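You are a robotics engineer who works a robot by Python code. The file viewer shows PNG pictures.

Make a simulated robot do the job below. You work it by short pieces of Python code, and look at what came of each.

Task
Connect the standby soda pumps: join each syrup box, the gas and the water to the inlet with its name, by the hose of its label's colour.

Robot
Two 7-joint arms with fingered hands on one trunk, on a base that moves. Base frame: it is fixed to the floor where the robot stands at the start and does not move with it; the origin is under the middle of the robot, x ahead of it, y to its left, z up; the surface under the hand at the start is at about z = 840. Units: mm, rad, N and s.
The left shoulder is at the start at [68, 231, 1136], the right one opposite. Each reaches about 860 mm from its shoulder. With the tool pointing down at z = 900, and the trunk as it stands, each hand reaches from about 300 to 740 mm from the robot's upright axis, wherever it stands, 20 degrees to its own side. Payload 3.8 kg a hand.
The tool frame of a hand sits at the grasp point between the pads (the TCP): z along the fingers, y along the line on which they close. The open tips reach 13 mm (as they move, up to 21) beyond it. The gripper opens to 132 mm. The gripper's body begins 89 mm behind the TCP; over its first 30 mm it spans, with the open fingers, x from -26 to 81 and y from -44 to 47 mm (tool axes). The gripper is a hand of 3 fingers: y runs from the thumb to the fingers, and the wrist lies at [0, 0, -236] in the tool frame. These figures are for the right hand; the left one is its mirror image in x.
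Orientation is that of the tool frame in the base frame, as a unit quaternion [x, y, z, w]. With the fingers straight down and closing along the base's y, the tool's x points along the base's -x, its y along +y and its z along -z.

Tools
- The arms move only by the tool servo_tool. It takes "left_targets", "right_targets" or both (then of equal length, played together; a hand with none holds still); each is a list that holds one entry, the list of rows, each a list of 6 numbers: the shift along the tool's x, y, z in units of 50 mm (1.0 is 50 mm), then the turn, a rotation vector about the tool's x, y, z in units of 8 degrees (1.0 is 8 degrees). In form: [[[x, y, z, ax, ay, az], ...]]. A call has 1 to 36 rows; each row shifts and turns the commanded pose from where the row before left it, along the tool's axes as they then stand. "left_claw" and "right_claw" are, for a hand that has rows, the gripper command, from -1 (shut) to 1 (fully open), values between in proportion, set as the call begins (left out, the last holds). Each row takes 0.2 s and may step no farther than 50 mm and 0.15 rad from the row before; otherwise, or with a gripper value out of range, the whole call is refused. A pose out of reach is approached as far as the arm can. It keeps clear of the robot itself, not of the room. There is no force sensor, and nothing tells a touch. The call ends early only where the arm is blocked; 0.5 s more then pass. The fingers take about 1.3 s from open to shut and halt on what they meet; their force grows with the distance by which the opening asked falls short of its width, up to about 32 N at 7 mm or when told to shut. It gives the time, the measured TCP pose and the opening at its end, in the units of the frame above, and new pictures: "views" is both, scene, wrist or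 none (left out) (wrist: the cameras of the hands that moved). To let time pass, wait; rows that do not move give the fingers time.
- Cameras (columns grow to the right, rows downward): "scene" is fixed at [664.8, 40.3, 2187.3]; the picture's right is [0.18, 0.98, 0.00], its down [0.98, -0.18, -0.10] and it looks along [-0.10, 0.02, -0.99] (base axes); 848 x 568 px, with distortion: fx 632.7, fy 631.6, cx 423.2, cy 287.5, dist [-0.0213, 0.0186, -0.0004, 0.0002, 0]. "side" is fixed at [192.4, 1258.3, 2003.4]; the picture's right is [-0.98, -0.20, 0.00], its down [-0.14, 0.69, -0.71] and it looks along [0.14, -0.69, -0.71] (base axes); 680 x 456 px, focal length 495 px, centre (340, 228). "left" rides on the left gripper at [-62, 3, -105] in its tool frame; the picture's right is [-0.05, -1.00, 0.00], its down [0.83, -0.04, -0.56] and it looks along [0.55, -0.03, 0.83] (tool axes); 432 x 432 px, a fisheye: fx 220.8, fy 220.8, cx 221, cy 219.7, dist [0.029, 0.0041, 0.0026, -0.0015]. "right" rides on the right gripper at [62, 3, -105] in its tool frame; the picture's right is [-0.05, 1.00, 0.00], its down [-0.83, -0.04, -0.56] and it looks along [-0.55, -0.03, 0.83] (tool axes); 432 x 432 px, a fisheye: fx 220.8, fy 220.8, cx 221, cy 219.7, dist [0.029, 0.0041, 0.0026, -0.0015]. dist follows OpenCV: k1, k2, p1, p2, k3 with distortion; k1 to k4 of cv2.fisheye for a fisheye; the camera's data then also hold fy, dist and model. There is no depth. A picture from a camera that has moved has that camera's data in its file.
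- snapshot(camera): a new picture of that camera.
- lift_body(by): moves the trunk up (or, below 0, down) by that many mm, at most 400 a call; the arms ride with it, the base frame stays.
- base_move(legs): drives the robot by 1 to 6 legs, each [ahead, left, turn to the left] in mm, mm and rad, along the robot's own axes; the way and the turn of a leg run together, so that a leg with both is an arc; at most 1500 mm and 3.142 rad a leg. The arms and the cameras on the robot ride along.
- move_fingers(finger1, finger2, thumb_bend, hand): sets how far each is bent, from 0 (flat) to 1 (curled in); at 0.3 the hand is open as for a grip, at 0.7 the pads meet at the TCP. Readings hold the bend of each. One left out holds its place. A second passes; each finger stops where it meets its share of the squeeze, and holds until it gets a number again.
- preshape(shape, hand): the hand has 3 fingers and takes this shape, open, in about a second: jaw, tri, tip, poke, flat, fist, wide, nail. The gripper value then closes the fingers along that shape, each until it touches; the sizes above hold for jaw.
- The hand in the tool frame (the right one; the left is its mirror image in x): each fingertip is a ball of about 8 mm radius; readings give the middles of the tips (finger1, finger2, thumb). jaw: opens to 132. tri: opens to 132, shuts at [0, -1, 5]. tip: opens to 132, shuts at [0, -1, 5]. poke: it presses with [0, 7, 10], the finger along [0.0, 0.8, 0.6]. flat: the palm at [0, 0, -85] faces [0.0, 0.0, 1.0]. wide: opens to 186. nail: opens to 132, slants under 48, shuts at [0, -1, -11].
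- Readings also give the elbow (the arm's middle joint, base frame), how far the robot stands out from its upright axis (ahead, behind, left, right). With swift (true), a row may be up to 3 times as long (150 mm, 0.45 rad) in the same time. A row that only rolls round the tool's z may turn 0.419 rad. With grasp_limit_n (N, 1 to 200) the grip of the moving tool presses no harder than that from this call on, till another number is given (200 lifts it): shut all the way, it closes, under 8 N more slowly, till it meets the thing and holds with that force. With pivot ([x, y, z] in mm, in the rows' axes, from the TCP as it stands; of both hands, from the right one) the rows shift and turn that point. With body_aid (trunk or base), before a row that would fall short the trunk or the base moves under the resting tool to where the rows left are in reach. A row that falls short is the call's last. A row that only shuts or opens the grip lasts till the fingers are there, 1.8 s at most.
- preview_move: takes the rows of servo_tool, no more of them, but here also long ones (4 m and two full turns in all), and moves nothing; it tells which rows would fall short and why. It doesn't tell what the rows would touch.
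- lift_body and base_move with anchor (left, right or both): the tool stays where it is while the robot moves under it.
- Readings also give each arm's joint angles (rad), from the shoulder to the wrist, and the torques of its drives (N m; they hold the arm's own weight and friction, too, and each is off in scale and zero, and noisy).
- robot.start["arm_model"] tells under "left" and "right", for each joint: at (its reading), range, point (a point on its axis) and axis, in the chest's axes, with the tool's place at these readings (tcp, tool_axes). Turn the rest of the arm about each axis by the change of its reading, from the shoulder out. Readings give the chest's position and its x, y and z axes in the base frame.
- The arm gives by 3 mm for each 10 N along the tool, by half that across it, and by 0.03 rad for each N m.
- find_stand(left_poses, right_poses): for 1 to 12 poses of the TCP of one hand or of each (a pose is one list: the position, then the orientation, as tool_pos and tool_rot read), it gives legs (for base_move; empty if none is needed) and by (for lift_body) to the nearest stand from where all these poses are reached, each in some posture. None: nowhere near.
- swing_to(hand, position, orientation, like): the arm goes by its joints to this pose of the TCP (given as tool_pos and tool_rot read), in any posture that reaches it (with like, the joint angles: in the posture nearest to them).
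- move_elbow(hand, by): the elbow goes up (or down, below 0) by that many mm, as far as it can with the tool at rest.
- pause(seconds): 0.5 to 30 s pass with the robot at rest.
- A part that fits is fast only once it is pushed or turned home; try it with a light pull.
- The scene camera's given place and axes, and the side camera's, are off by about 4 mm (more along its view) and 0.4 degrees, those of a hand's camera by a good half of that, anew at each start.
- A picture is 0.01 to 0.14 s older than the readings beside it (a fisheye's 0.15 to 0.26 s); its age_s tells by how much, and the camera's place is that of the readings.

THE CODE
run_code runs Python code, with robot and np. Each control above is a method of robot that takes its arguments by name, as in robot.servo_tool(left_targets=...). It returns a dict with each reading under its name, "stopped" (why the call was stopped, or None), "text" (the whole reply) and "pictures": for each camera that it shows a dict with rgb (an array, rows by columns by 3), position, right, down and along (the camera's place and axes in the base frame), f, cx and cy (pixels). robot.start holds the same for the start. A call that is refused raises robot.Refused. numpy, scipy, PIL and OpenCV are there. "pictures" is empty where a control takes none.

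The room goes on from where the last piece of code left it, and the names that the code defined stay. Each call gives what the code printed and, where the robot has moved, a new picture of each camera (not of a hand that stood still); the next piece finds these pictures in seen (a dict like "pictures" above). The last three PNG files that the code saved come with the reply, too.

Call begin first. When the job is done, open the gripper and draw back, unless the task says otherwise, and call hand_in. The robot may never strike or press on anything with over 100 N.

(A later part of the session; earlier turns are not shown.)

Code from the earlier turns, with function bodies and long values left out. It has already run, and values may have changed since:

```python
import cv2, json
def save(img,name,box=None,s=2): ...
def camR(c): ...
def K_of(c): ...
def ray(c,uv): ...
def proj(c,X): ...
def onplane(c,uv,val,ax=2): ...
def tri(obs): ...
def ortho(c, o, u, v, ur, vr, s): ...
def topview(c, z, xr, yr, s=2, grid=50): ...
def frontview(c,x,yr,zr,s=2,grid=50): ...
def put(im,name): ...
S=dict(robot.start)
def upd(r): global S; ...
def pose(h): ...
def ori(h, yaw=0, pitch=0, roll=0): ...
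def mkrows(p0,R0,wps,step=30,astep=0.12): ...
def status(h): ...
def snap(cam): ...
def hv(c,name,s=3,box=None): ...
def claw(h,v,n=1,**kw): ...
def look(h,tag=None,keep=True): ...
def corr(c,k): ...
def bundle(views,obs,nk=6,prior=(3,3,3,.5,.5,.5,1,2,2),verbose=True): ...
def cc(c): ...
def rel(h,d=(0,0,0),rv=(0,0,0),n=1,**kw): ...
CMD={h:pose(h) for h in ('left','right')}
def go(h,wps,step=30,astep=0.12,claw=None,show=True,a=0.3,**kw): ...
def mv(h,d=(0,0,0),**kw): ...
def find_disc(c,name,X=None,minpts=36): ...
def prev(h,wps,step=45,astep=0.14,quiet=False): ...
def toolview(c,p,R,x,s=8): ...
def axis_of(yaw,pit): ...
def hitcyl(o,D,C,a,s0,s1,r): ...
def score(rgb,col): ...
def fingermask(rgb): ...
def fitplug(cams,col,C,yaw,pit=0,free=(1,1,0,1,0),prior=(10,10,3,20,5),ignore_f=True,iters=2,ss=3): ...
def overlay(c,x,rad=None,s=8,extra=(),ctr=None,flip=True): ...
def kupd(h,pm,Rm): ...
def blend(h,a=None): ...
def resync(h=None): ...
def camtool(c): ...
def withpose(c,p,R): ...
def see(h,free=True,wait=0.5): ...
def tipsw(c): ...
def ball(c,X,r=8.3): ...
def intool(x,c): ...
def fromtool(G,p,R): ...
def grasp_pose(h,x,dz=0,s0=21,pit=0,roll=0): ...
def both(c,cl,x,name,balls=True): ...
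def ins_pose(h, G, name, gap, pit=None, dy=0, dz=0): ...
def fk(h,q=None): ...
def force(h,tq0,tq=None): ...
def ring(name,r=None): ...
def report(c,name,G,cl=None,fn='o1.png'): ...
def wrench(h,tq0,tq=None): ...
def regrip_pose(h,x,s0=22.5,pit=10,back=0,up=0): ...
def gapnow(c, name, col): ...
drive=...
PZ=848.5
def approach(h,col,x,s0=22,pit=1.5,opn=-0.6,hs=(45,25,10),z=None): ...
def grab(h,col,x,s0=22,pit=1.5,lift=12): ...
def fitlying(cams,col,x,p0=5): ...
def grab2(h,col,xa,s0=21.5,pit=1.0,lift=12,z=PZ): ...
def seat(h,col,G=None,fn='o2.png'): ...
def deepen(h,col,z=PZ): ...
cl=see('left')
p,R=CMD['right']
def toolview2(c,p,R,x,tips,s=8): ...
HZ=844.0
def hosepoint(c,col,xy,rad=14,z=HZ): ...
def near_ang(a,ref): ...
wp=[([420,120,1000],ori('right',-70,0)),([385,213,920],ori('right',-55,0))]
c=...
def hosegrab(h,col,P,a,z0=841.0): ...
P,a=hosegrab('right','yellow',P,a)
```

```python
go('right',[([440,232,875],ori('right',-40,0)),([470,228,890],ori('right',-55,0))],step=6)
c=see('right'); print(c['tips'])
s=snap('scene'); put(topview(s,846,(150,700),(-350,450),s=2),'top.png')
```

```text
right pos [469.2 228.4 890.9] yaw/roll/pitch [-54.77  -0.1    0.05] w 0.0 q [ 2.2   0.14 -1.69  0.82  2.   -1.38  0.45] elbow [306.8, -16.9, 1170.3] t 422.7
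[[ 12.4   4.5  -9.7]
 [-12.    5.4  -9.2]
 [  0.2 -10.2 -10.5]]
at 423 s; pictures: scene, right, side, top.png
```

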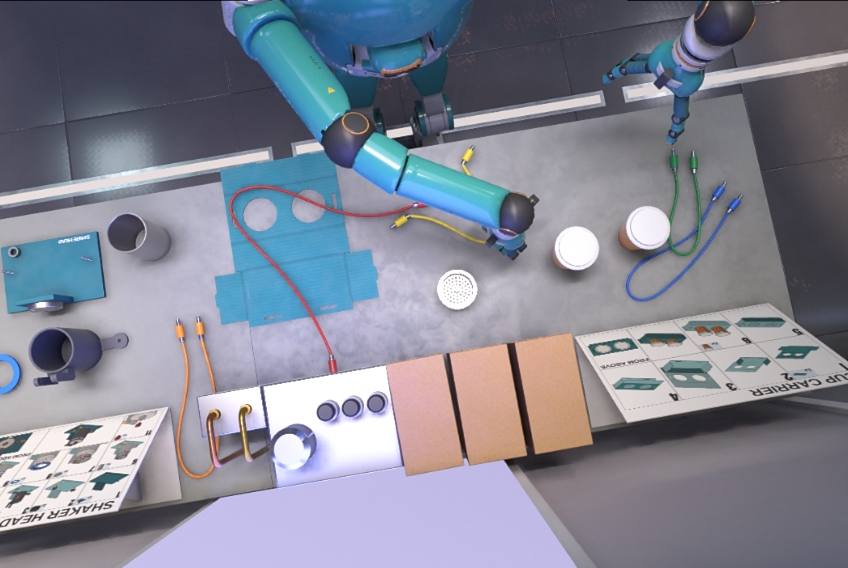

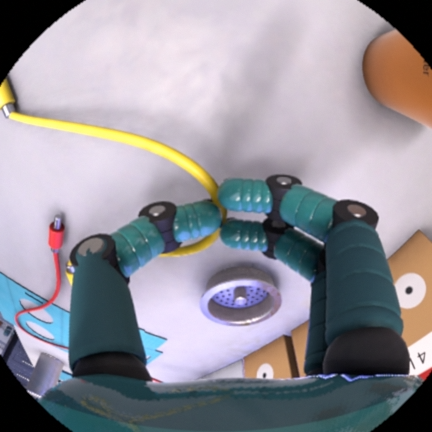

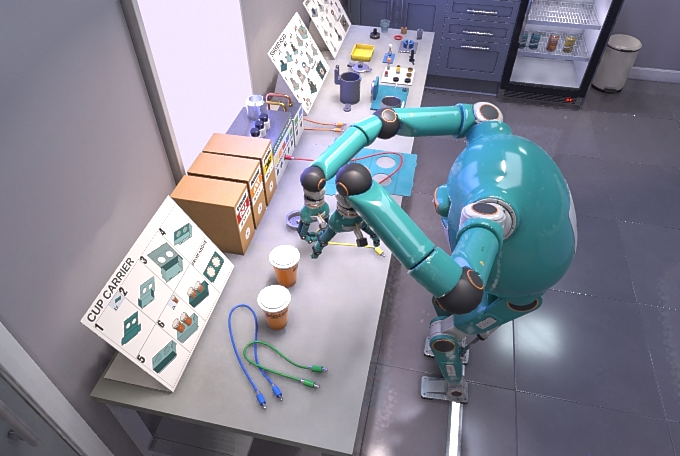

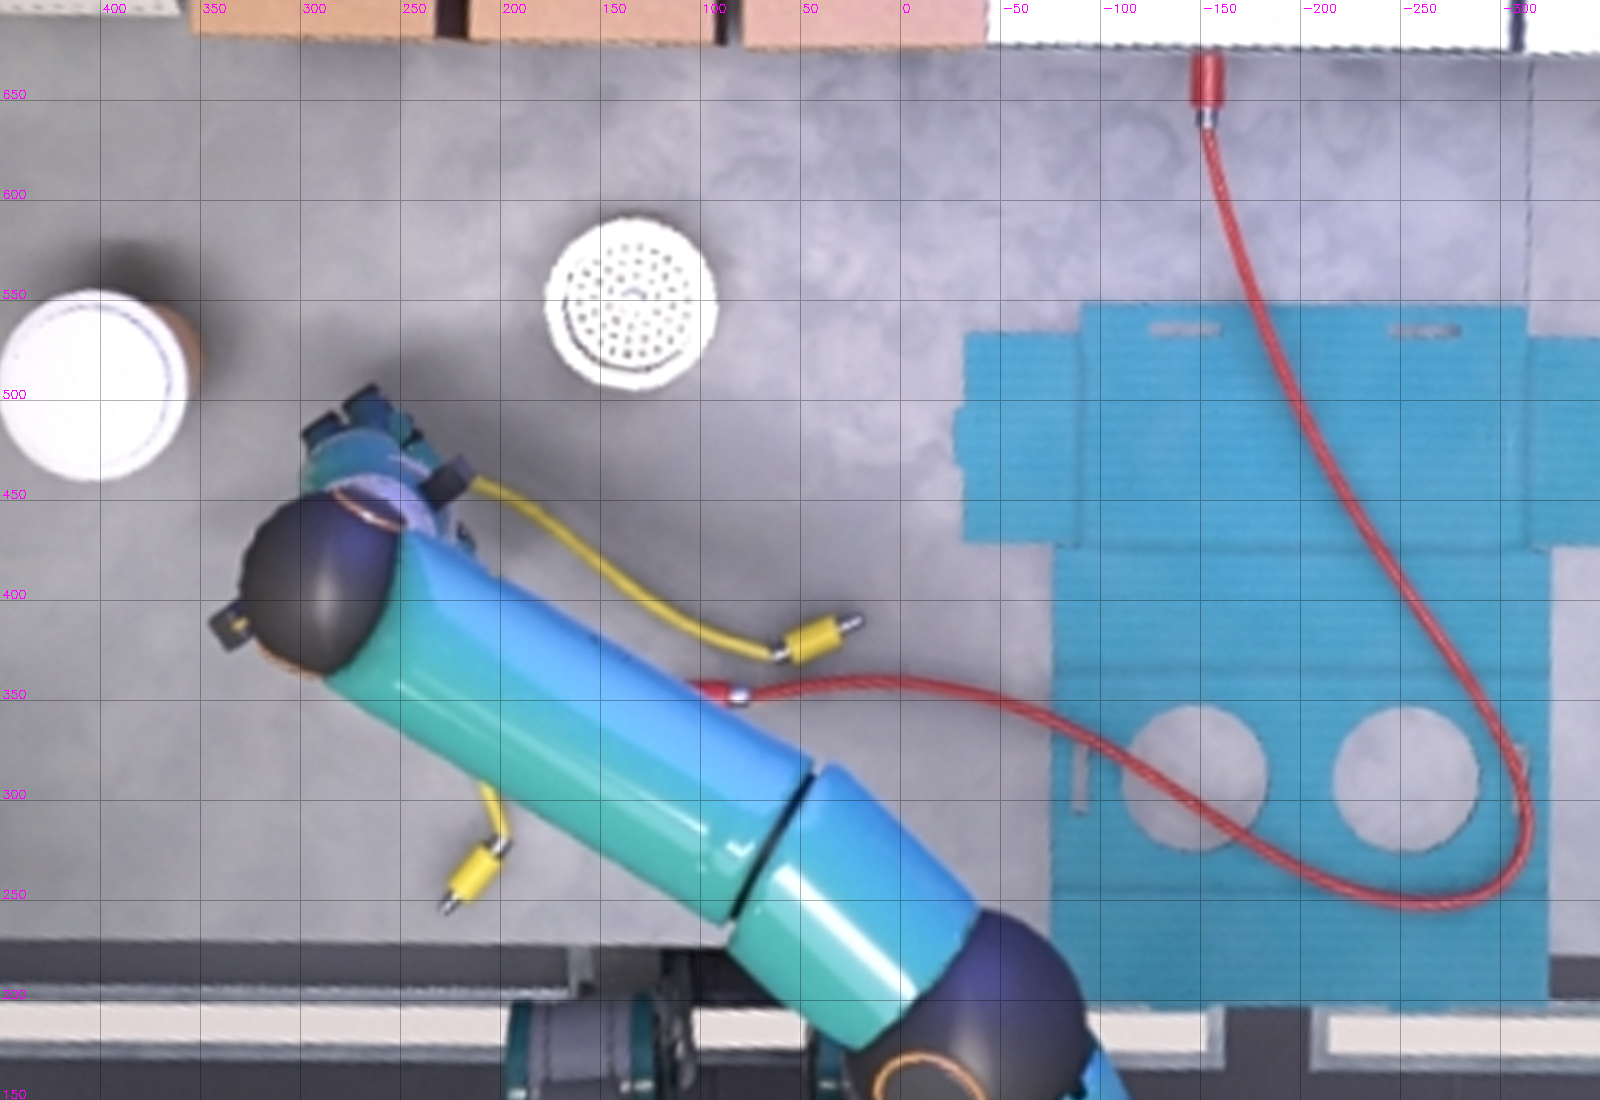

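```python
def hosegrab(h,col,P,a,z0=841.0,F0=5):
    R=ori(h,a,0)
    go(h,[([P[0],P[1],z0+30],R)],claw=-0.7,step=12,show=False); c=see(h)
    o=hosepoint(c,col,P,z=z0+3)
    if o: P=o[0]; a=near_ang(o[1],a); R=ori(h,a,0); print('hose',P,a)
    go(h,[([P[0],P[1],z0+4],R)],step=6,show=False); c=see(h); tq=c['tq']
    for dz in (0,-2,-3.5,-5,-6.5,-8):
        go(h,[([P[0],P[1],z0+dz],R)],step=3,a=0,show=False); c=see(h,free=False); F=force(h,tq); print(dz,'F',F,'z',c['tp'][0][2].round(1))
        if F[2]<-2.5: break
    claw(h,-1,n=6,grasp_limit_n=F0)
    mv(h,(0,0,24),step=8,a=0,show=False); c=see(h); print('w',S[h+'_gripper_width'],c['tips'])
    save(c['rgb'][::-1,::-1][130:330,110:310].copy(),'o2.png',s=4)
    return P,a
go('right',[([455,215,880],ori('right',-55,0)),([455,215,842],ori('right',-55,0))],step=8)
claw('right',-0.7,n=5); mv('right',(0,0,30),step=8)
c=see('right'); o=hosepoint(c,'yellow',[455,215]); print(o)
P,a=hosegrab('right','yellow',o[0],near_ang(o[1],-55))
```

```text
right pos [454.6 212.6 842. ] yaw/roll/pitch [-55.03  -0.15  -0.05] w 0.0 q [ 2.15  0.2  -1.75  1.    1.97 -1.26  0.55] elbow [314.2, -39.3, 1158.3] t 425.2
right w 19.8 bend [0.7, 0.69, 0.53] tips [[11.5, 17.8, -11.0], [-12.6, 18.0, -11.2], [0.6, -19.5, -11.8]]
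right pos [455.4 215.3 871.3] yaw/roll/pitch [-55.03  -0.15  -0.05] w 19.8 q [ 2.19  0.22 -1.72  1.    1.98 -1.31  0.55] elbow [314.1, -43.2, 1174.9] t 428.0
(array([452.66, 212.9 , 844.  ]), np.float64(131.86391550183086))
hose [452.5  212.76 844.  ] -48.17024093784346
0 F [ 0.42 -0.11 -0.24] z 841.6
-2 F [ 0.25 -0.09 -0.37] z 838.3
-3.5 F [ 0.6   0.02 -1.37] z 837.5
-5 F [-0.14  0.02 -3.72] z 837.1
right w 0.1 bend [0.76, 0.76, 0.88] tips [[12.2, 5.0, -10.3], [-12.8, 5.2, -10.7], [-0.6, -11.4, -10.4]]
w 0.1 [[ 12.2   5.  -10.3]
 [-12.8   5.2 -10.7]
 [ -0.6 -11.4 -10.4]]
at 439 s; pictures: scene, right, side, o2.png
```

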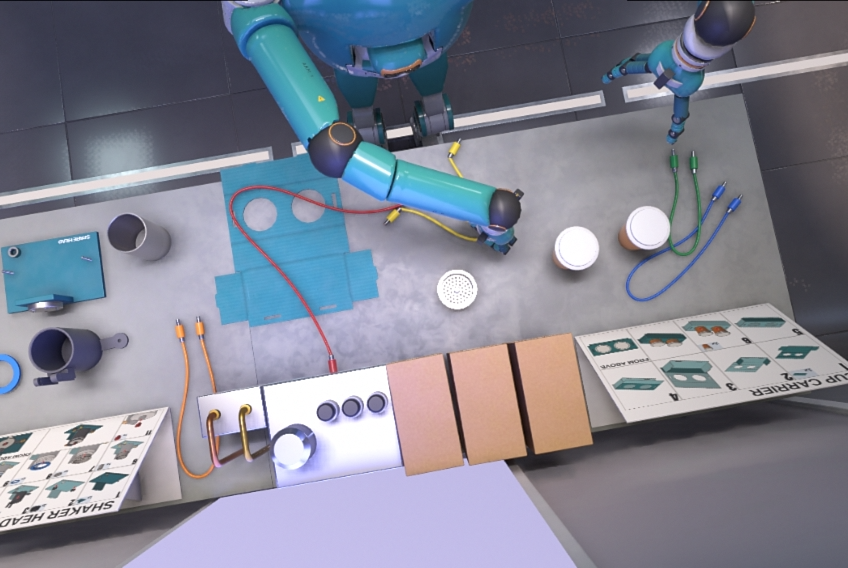

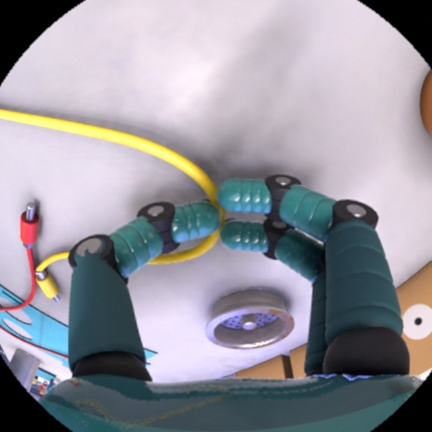

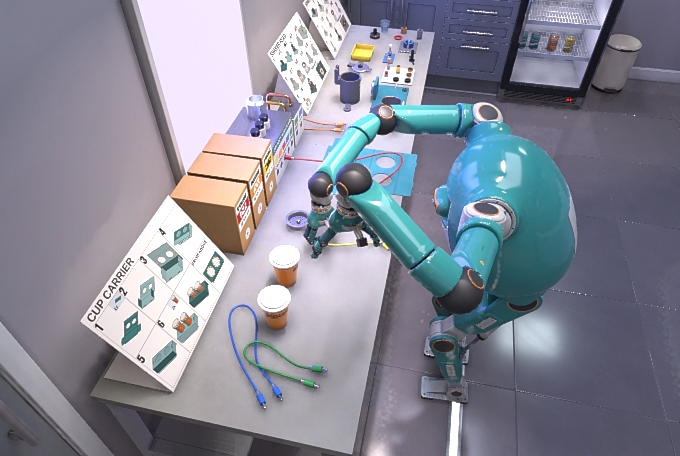

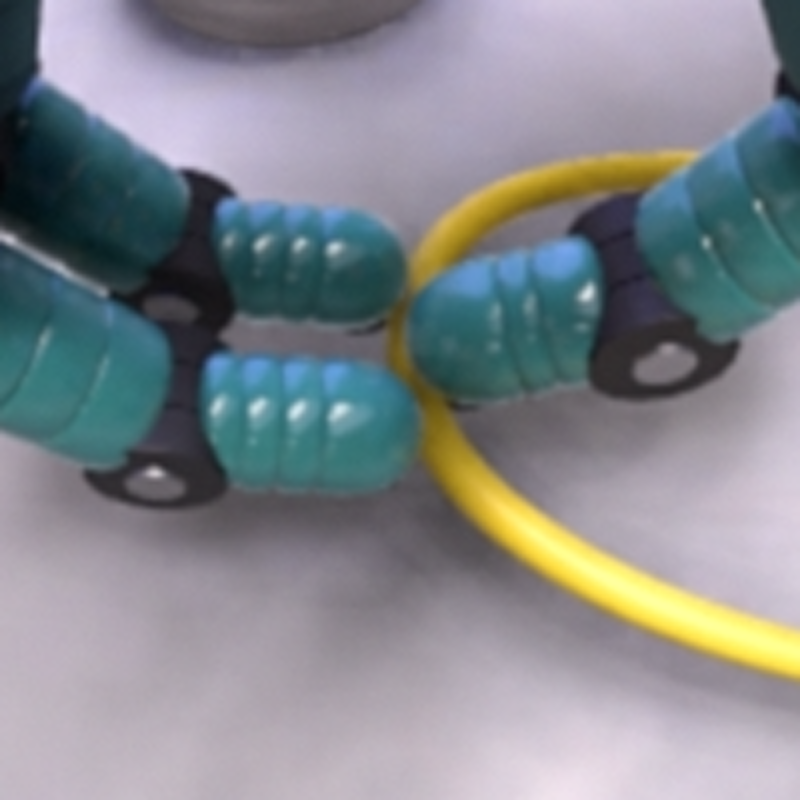

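```python
claw('right',-1,n=2,grasp_limit_n=8)
go('right',[([450,195,970],ori('right',-55,0))],step=8); c=see('right'); print(c['tips'][:,1]); im1=c['rgb'][::-1,::-1]
if c['tips'][2,1]<-7:
    go('right',[([440,160,1060],ori('right',-60,0)),([440,110,1140],ori('right',-70,0))],step=10)
    c=see('right',wait=1.5); print(c['tips'][:,1])
    save(np.hstack([im1,c['rgb'][::-1,::-1]]),'r.png',s=2)
    s=snap('side'); save(s['rgb'],'side.png',box=(250,80,470,300),s=4)
```

```text
right w 0.1 bend [0.76, 0.76, 0.87] tips [[12.2, 5.0, -10.3], [-12.8, 5.2, -10.7], [0.3, -9.8, -10.4]]
right pos [449.8 195.6 970.2] yaw/roll/pitch [-54.77   0.15  -0.21] w 0.1 q [ 2.33  0.35 -1.66  1.09  2.06 -1.43  0.54] elbow [309.2, -66.2, 1232.6] t 443.0
[ 5.   5.2 -9.8]
right pos [ 440.3  111.2 1140.4] yaw/roll/pitch [-70.21   0.09  -0.07] w 0.1 q [ 2.55  0.6  -1.6   1.12  2.2  -1.7   0.7 ] elbow [271.6, -128.7, 1318.0] t 448.1
[ 5.   5.2 -9.8]
at 452 s; pictures: scene, right, side, r.png, side.png
```

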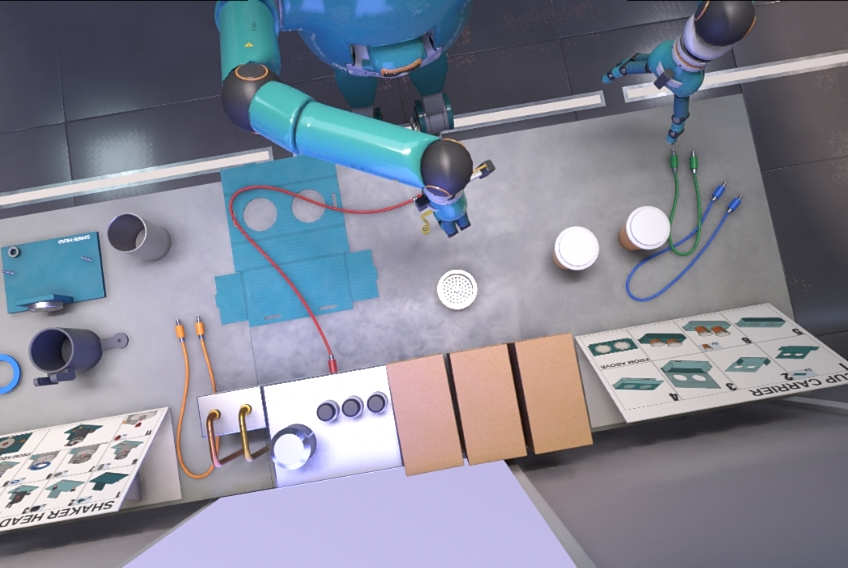

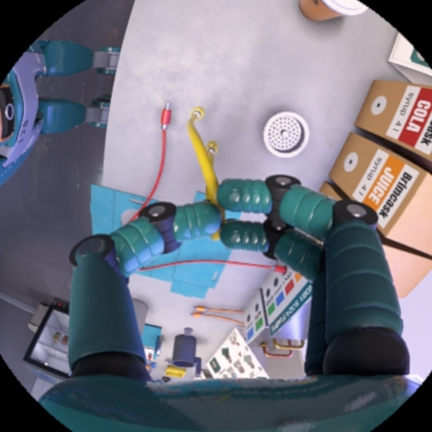

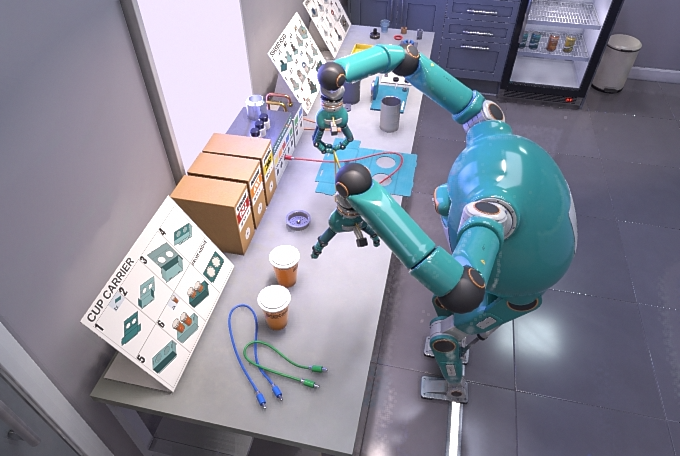

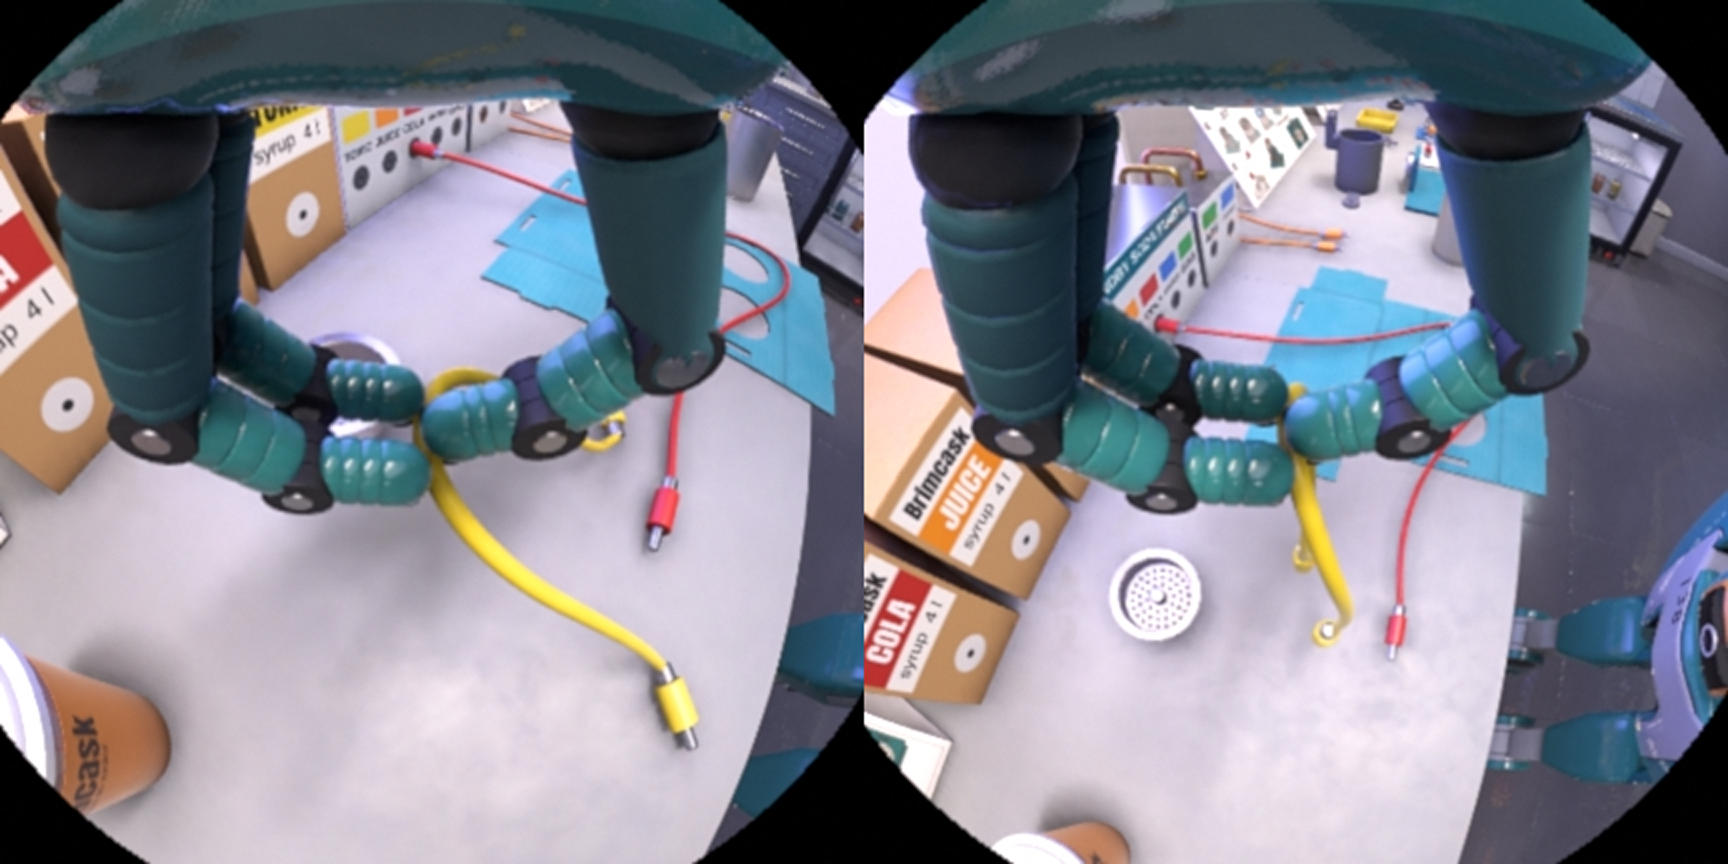

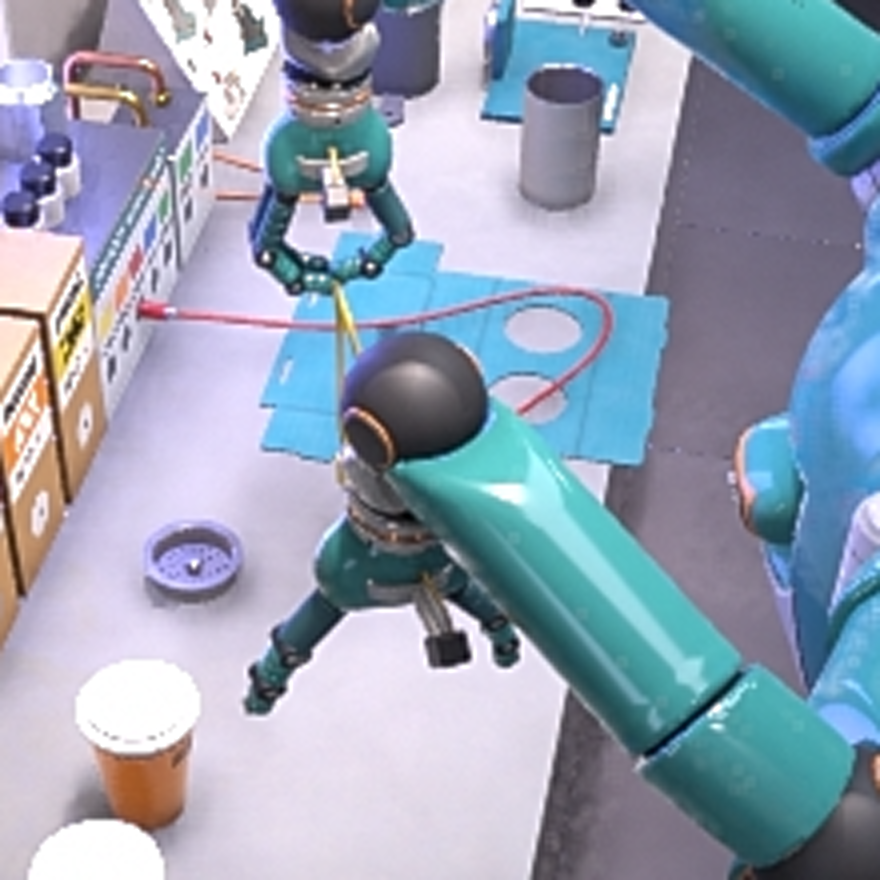

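```python
wp=[([450,60,1140],ori('right',0,0)),([470,-20,1140],ori('right',90,0))]
if prev('right',wp):
    go('right',wp,step=10,astep=0.08)
    drive([[65,0,0]])
    wp=[([600,-22,1135],ori('right',90,0,-15))]
    if prev('right',wp): go('right',wp,step=8)
    wp=[([330,300,1060],ori('left',-60,30))]
    if prev('left',wp): go('left',wp)
    c=see('right',wait=2); cl=see('left')
    hv(cl,'l.png',s=2); hv(c,'r.png',s=2)
    s=snap('side'); save(s['rgb'],'side.png',box=(220,80,440,300),s=4)
```

```text
21 rows: every row is in reach
right pos [ 468.9  -20.3 1140.6] yaw/roll/pitch [89.76  0.08 -0.08] w 0.1 q [ 2.35  0.89 -1.37  1.26  1.98 -1.86 -2.19] elbow [284.3, -232.5, 1280.9] t 461.5
base [1.5, 91.5, -0.003] chest [29.8, 88.3, 1114.7]
2 rows: every row is in reach
right pos [ 601.8  -21.3 1134.8] yaw/roll/pitch [ 89.81 -14.95   0.19] w 0.1 q [ 2.33  0.89 -1.37  1.27  1.75 -1.68 -2.24] elbow [351.9, -236.6, 1270.7] t 467.1
5 rows: every row is in reach
left pos [ 329.4  302.5 1057.9] yaw/roll/pitch [-60.03  -0.    30.13] w 131.9 q [ 1.87  2.07 -0.99  2.5  -0.91  1.11  1.45] elbow [75.1, 626.6, 1228.3] t 469.6
at 474 s; pictures: scene, right, left, side, l.png, r.png, side.png
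```

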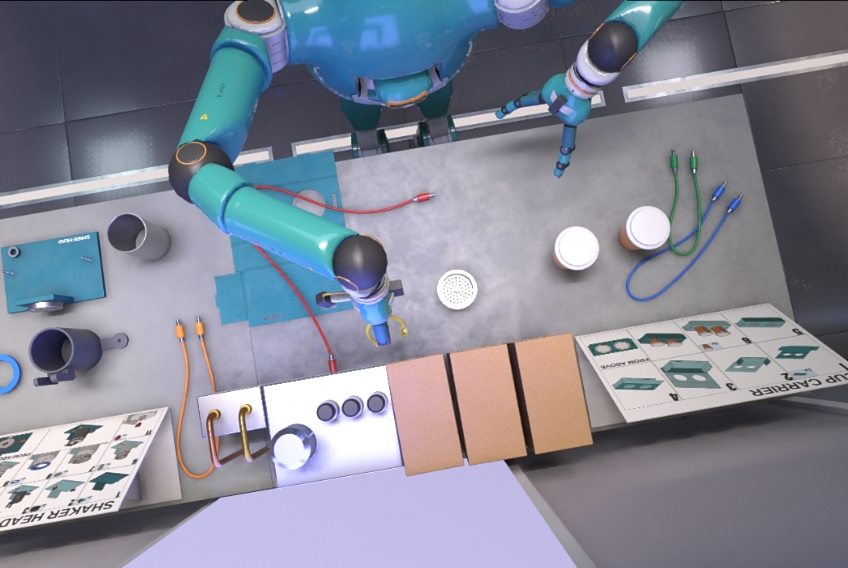

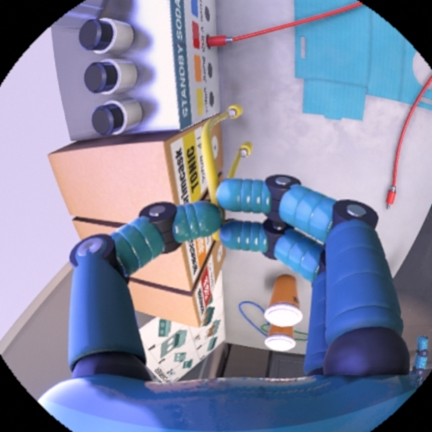

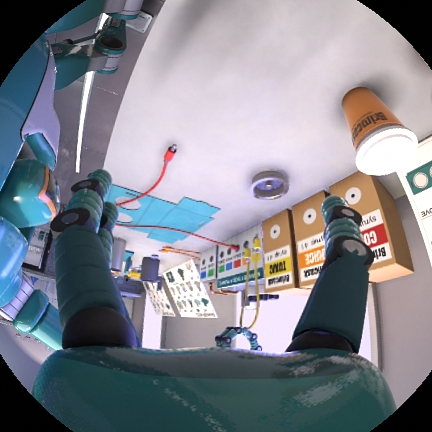

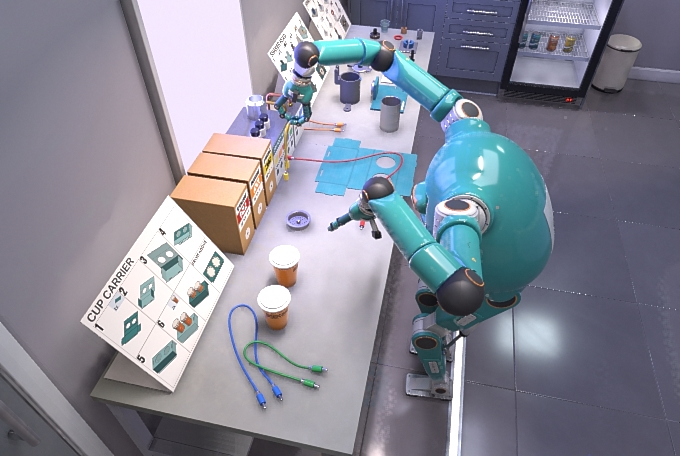

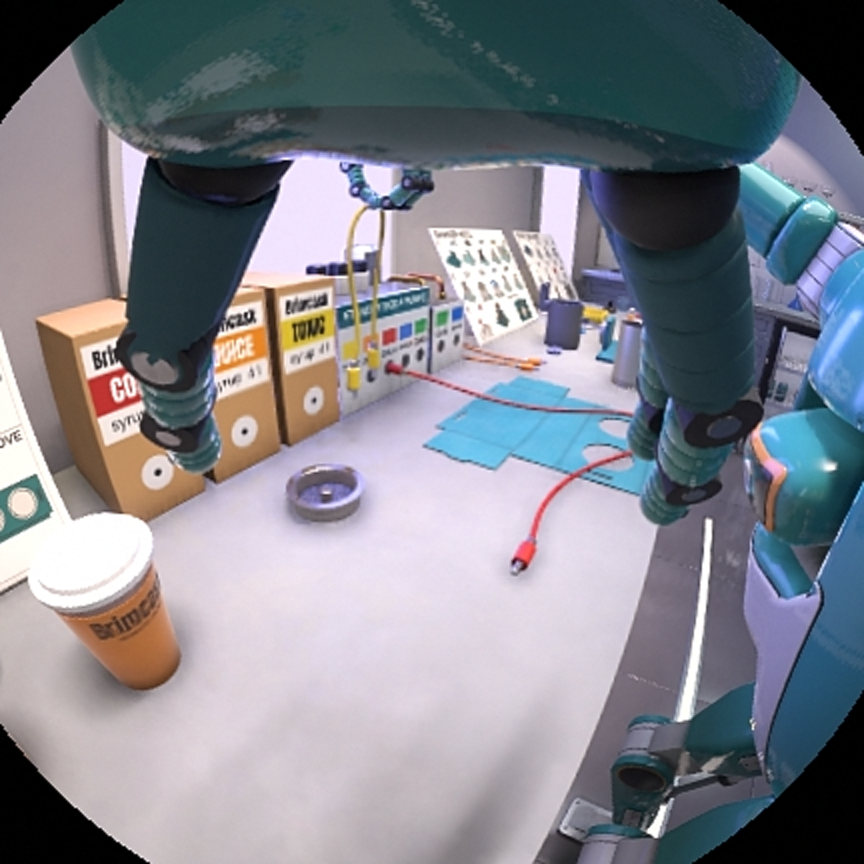

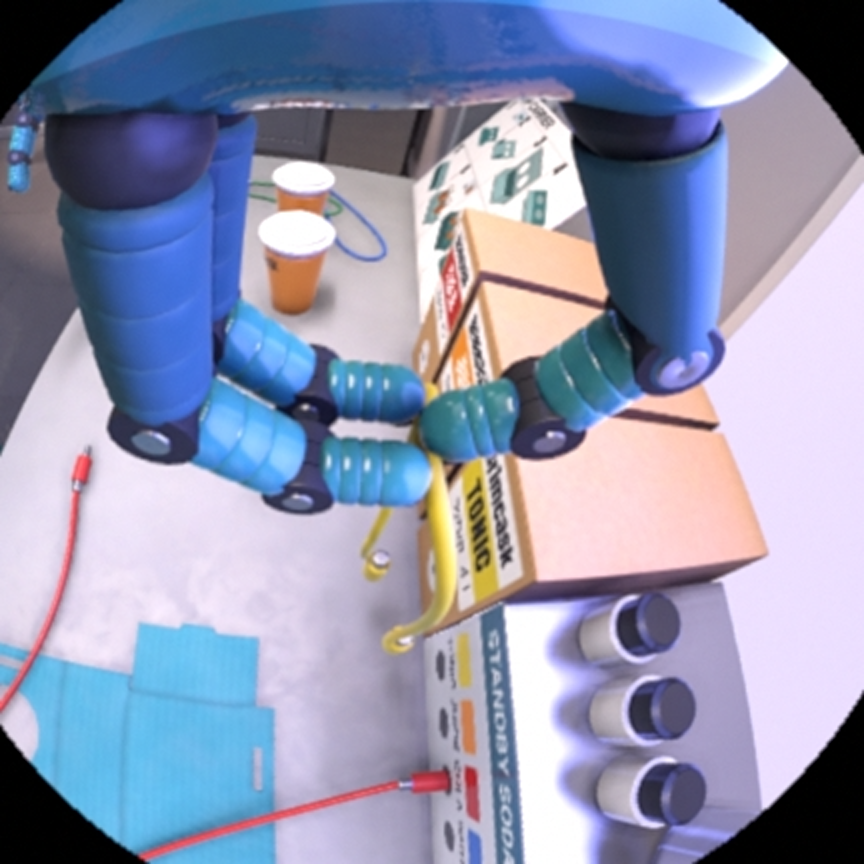

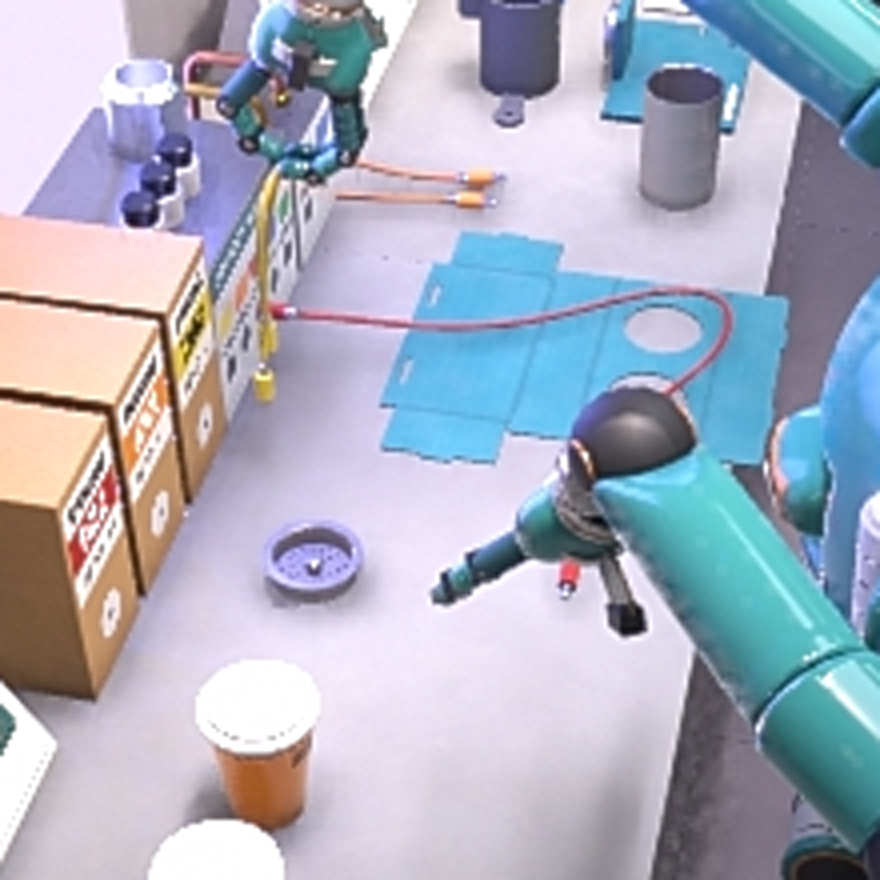

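```python
fl=lambda u,v,s=2:(431.5-(u+0.5)/s,431.5-(v+0.5)/s)
A=tri([(cl,fl(354,378)),(c,fl(377,567))]); B=tri([(cl,fl(373,357)),(c,fl(398,640))]); print(A,B)
mid=(A[0]+B[0])/2; p,R=CMD['right']; off=mid-p; print(off)
tx,ty=635,-20
p1=np.array([tx-off[0],ty-off[1],841+27-off[2]+3]); print(p1)
L=p1[2]-841
wp=[(p1,R)]
for th in (12,25,40,55,70,82):
    t=np.radians(th); wp.append(([tx-18-(L-32)*np.sin(t)+(p1[0]-tx+18)*np.cos(t)**2,p1[1],839+(L-14)*np.cos(t)],ori('right',90,0,-15*np.cos(t))))
for w in wp: print(w[0])
if prev('right',wp):
    go('right',wp[:4],step=7); c=see('right'); cl=see('left'); hv(cl,'l.png',s=2)
```

```text
(array([622.05,   2.45, 930.11]), [array([1.9, 0.6]), array([ 2.9, -2.1])]) (array([632.74, -50.41, 941.97]), [array([1.7, 0.4]), array([ 3. , -2.1])])
[  26.71   -2.19 -198.66]
[ 608.29  -17.81 1069.66]
[ 608.29  -17.81 1069.66]
[np.float64(567.7822391134739), np.float64(-17.81072311329103), np.float64(1048.9691764448771)]
[np.float64(526.7366767661166), np.float64(-17.81072311329103), np.float64(1033.5480411206897)]
[np.float64(485.4803784968512), np.float64(-17.81072311329103), np.float64(1003.4391099269681)]
[np.float64(453.0412997170698), np.float64(-17.81072311329103), np.float64(962.1239251402013)]
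[np.float64(431.18160645574466), np.float64(-17.81072311329103), np.float64(912.4180483270367)]
[np.float64(422.0852374585702), np.float64(-17.81072311329103), np.float64(868.8748996265414)]
12 rows: every row is in reach
right pos [ 486.2  -19.1 1004.1] yaw/roll/pitch [ 90.26 -11.69  -0.19] w 0.1 q [ 2.19  1.09 -1.43  1.94  1.72 -1.48 -1.81] elbow [339.2, -299.3, 1237.0] t 481.2
at 482 s; pictures: scene, right, side, l.png
```

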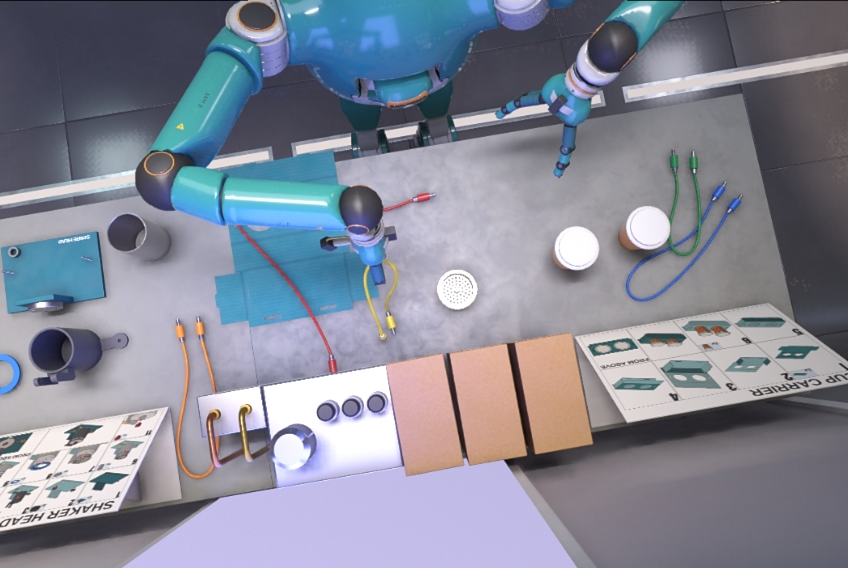

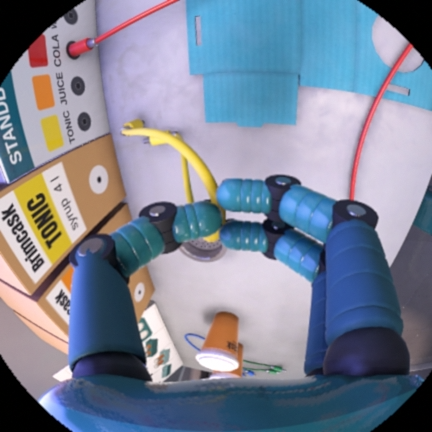

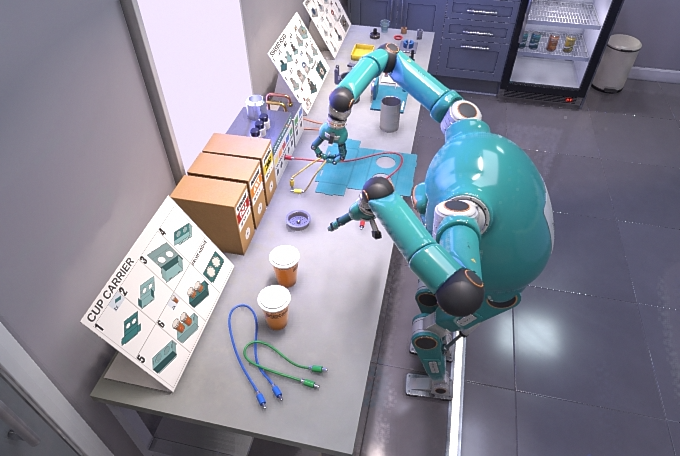

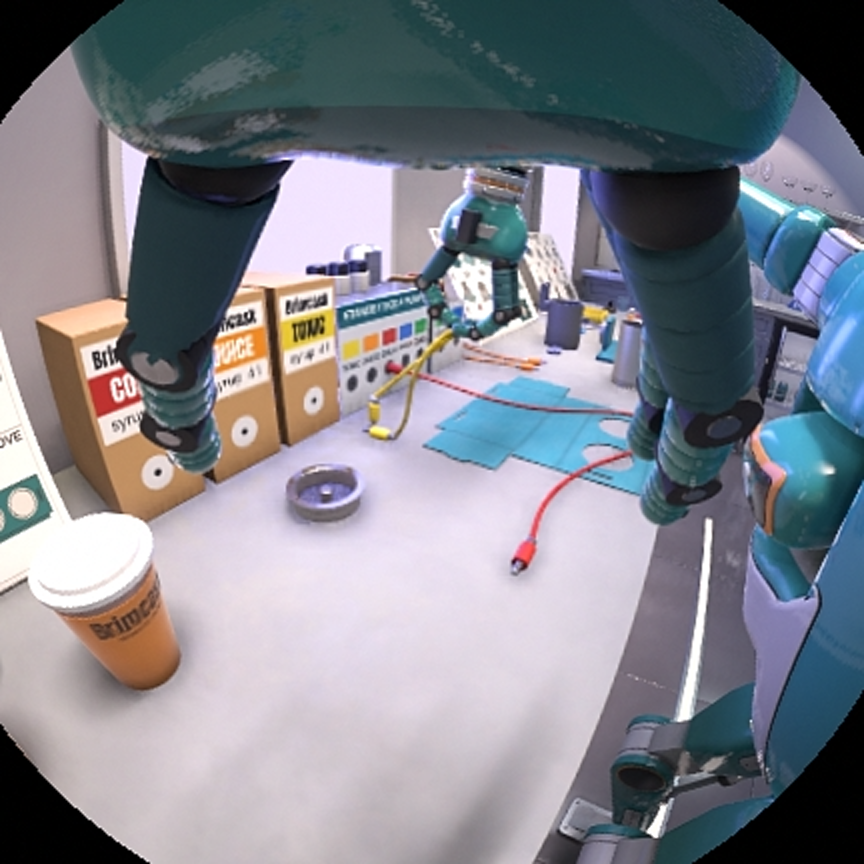

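```python
wp=[([440,-15,965],ori('right',90,0,-8)),([412,-10,915],ori('right',90,0,-4)),([402,-8,870],ori('right',90,0,0)),([402,-8,852],ori('right',90,0,0))]
if prev('right',wp):
    go('right',wp,step=7); claw('right',-0.65,n=5); mv('right',(0,0,60),step=10)
    upd(robot.preshape(shape='jaw',hand='right'))
    go('right',[([500,-15,980],ori('right',45,0)),([570,-15,930],ori('right',0,0))],claw=-0.3)
    c=see('right'); put(topview(c,848,(450,690),(-140,110),s=4,grid=20),'top.png')
```

```text
7 rows: every row is in reach
right pos [403.6  -7.8 850.6] yaw/roll/pitch [90.08 -0.08 -0.24] w 0.1 q [ 1.94  0.99 -1.56  2.12  1.59 -1.3  -1.61] elbow [364.3, -292.8, 1166.3] t 488.3
right w 22.5 bend [0.68, 0.68, 0.52] tips [[11.7, 19.3, -10.1], [-12.8, 19.6, -10.1], [-0.4, -20.9, -12.3]]
right pos [403.   -9.5 912.1] yaw/roll/pitch [90.08 -0.24 -0.08] w 22.5 q [ 2.05  1.04 -1.49  2.12  1.74 -1.38 -1.64] elbow [353.1, -296.3, 1199.7] t 492.1
right pos [569.8 -15.  927.9] yaw/roll/pitch [-0.    0.   -0.34] w 46.7 q [ 2.13  0.86 -1.61  1.41  1.87 -1.42 -0.61] elbow [379.5, -240.9, 1201.5] t 496.3
at 497 s; pictures: scene, right, side, top.png
```

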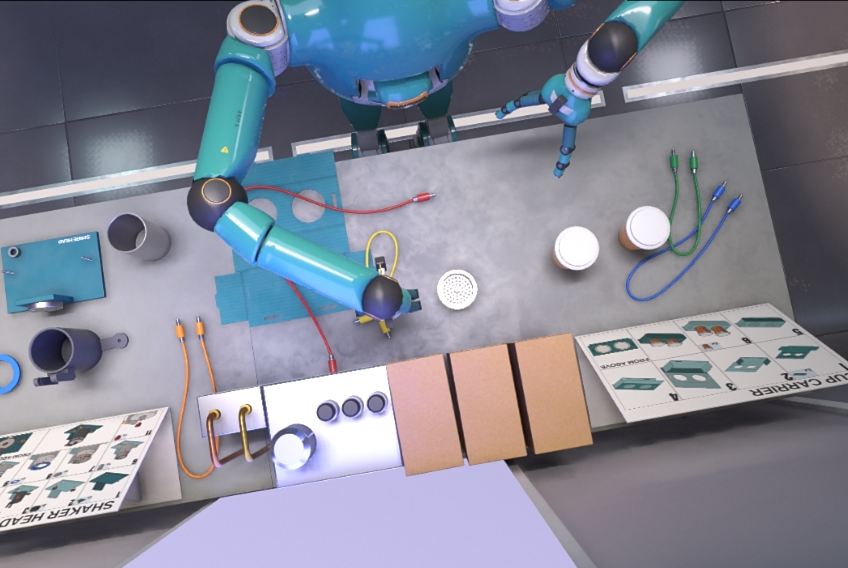

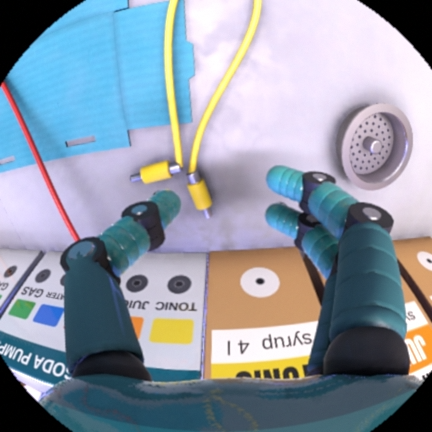

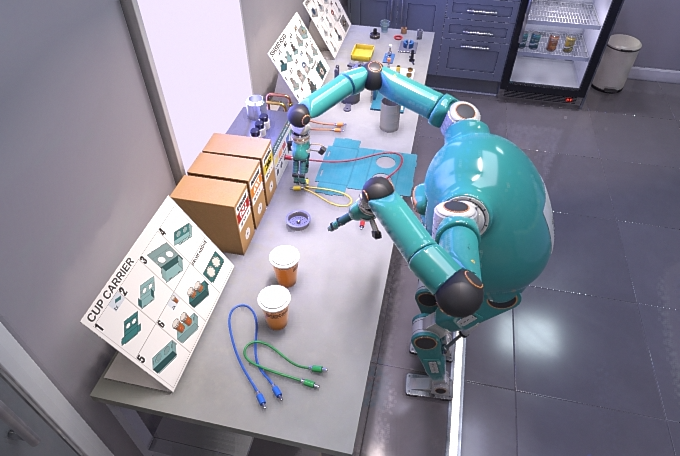

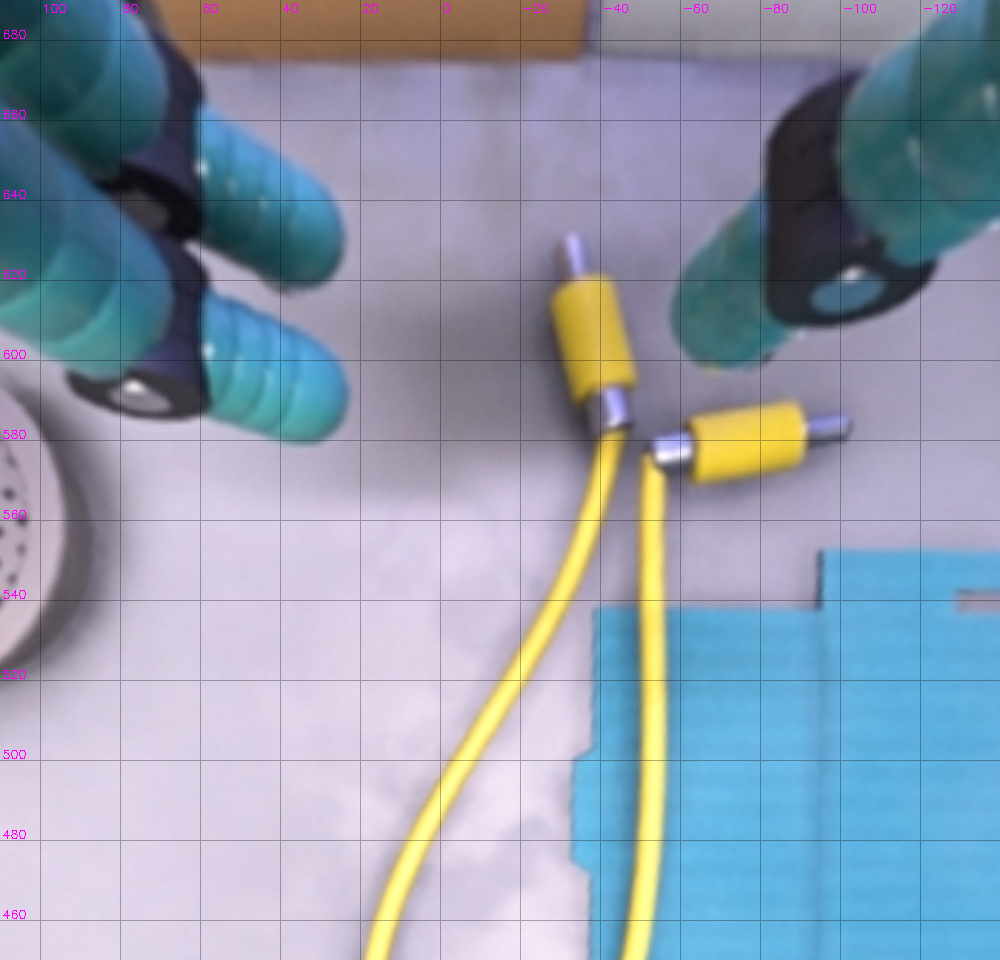

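```python
def over(h,col,x,hs=(40,22),s0=21.5,opn=-0.6,z=PZ):
    xa=np.array(x,float)
    for dz in hs:
        g=grasp_pose(h,np.r_[xa[:2],z,xa[3],0],dz,s0,1)
        if not prev(h,[g],quiet=True): return None
        go(h,[g],claw=opn,step=15,show=False); c=see(h); xa=fitlying([c],col,xa,p0=max(xa[4],3)); print(dz,xa)
    put(overlay(c,xa,extra=[ball(c,t) for t in tipsw(c)],ctr=xa[:3]),'o1.png')
    return xa
xa=fitlying([c],'yellow',[606,-38,PZ,12,0]); print(xa)
xa=over('right','yellow',xa)
```

```text
[602.96 -38.01 849.21  13.73  -3.49]
40 [603.16 -38.33 848.95  13.9   -2.05]
22 [603.93 -38.22 848.65  13.58  -0.57]
at 500 s; pictures: scene, right, side, o1.png
```

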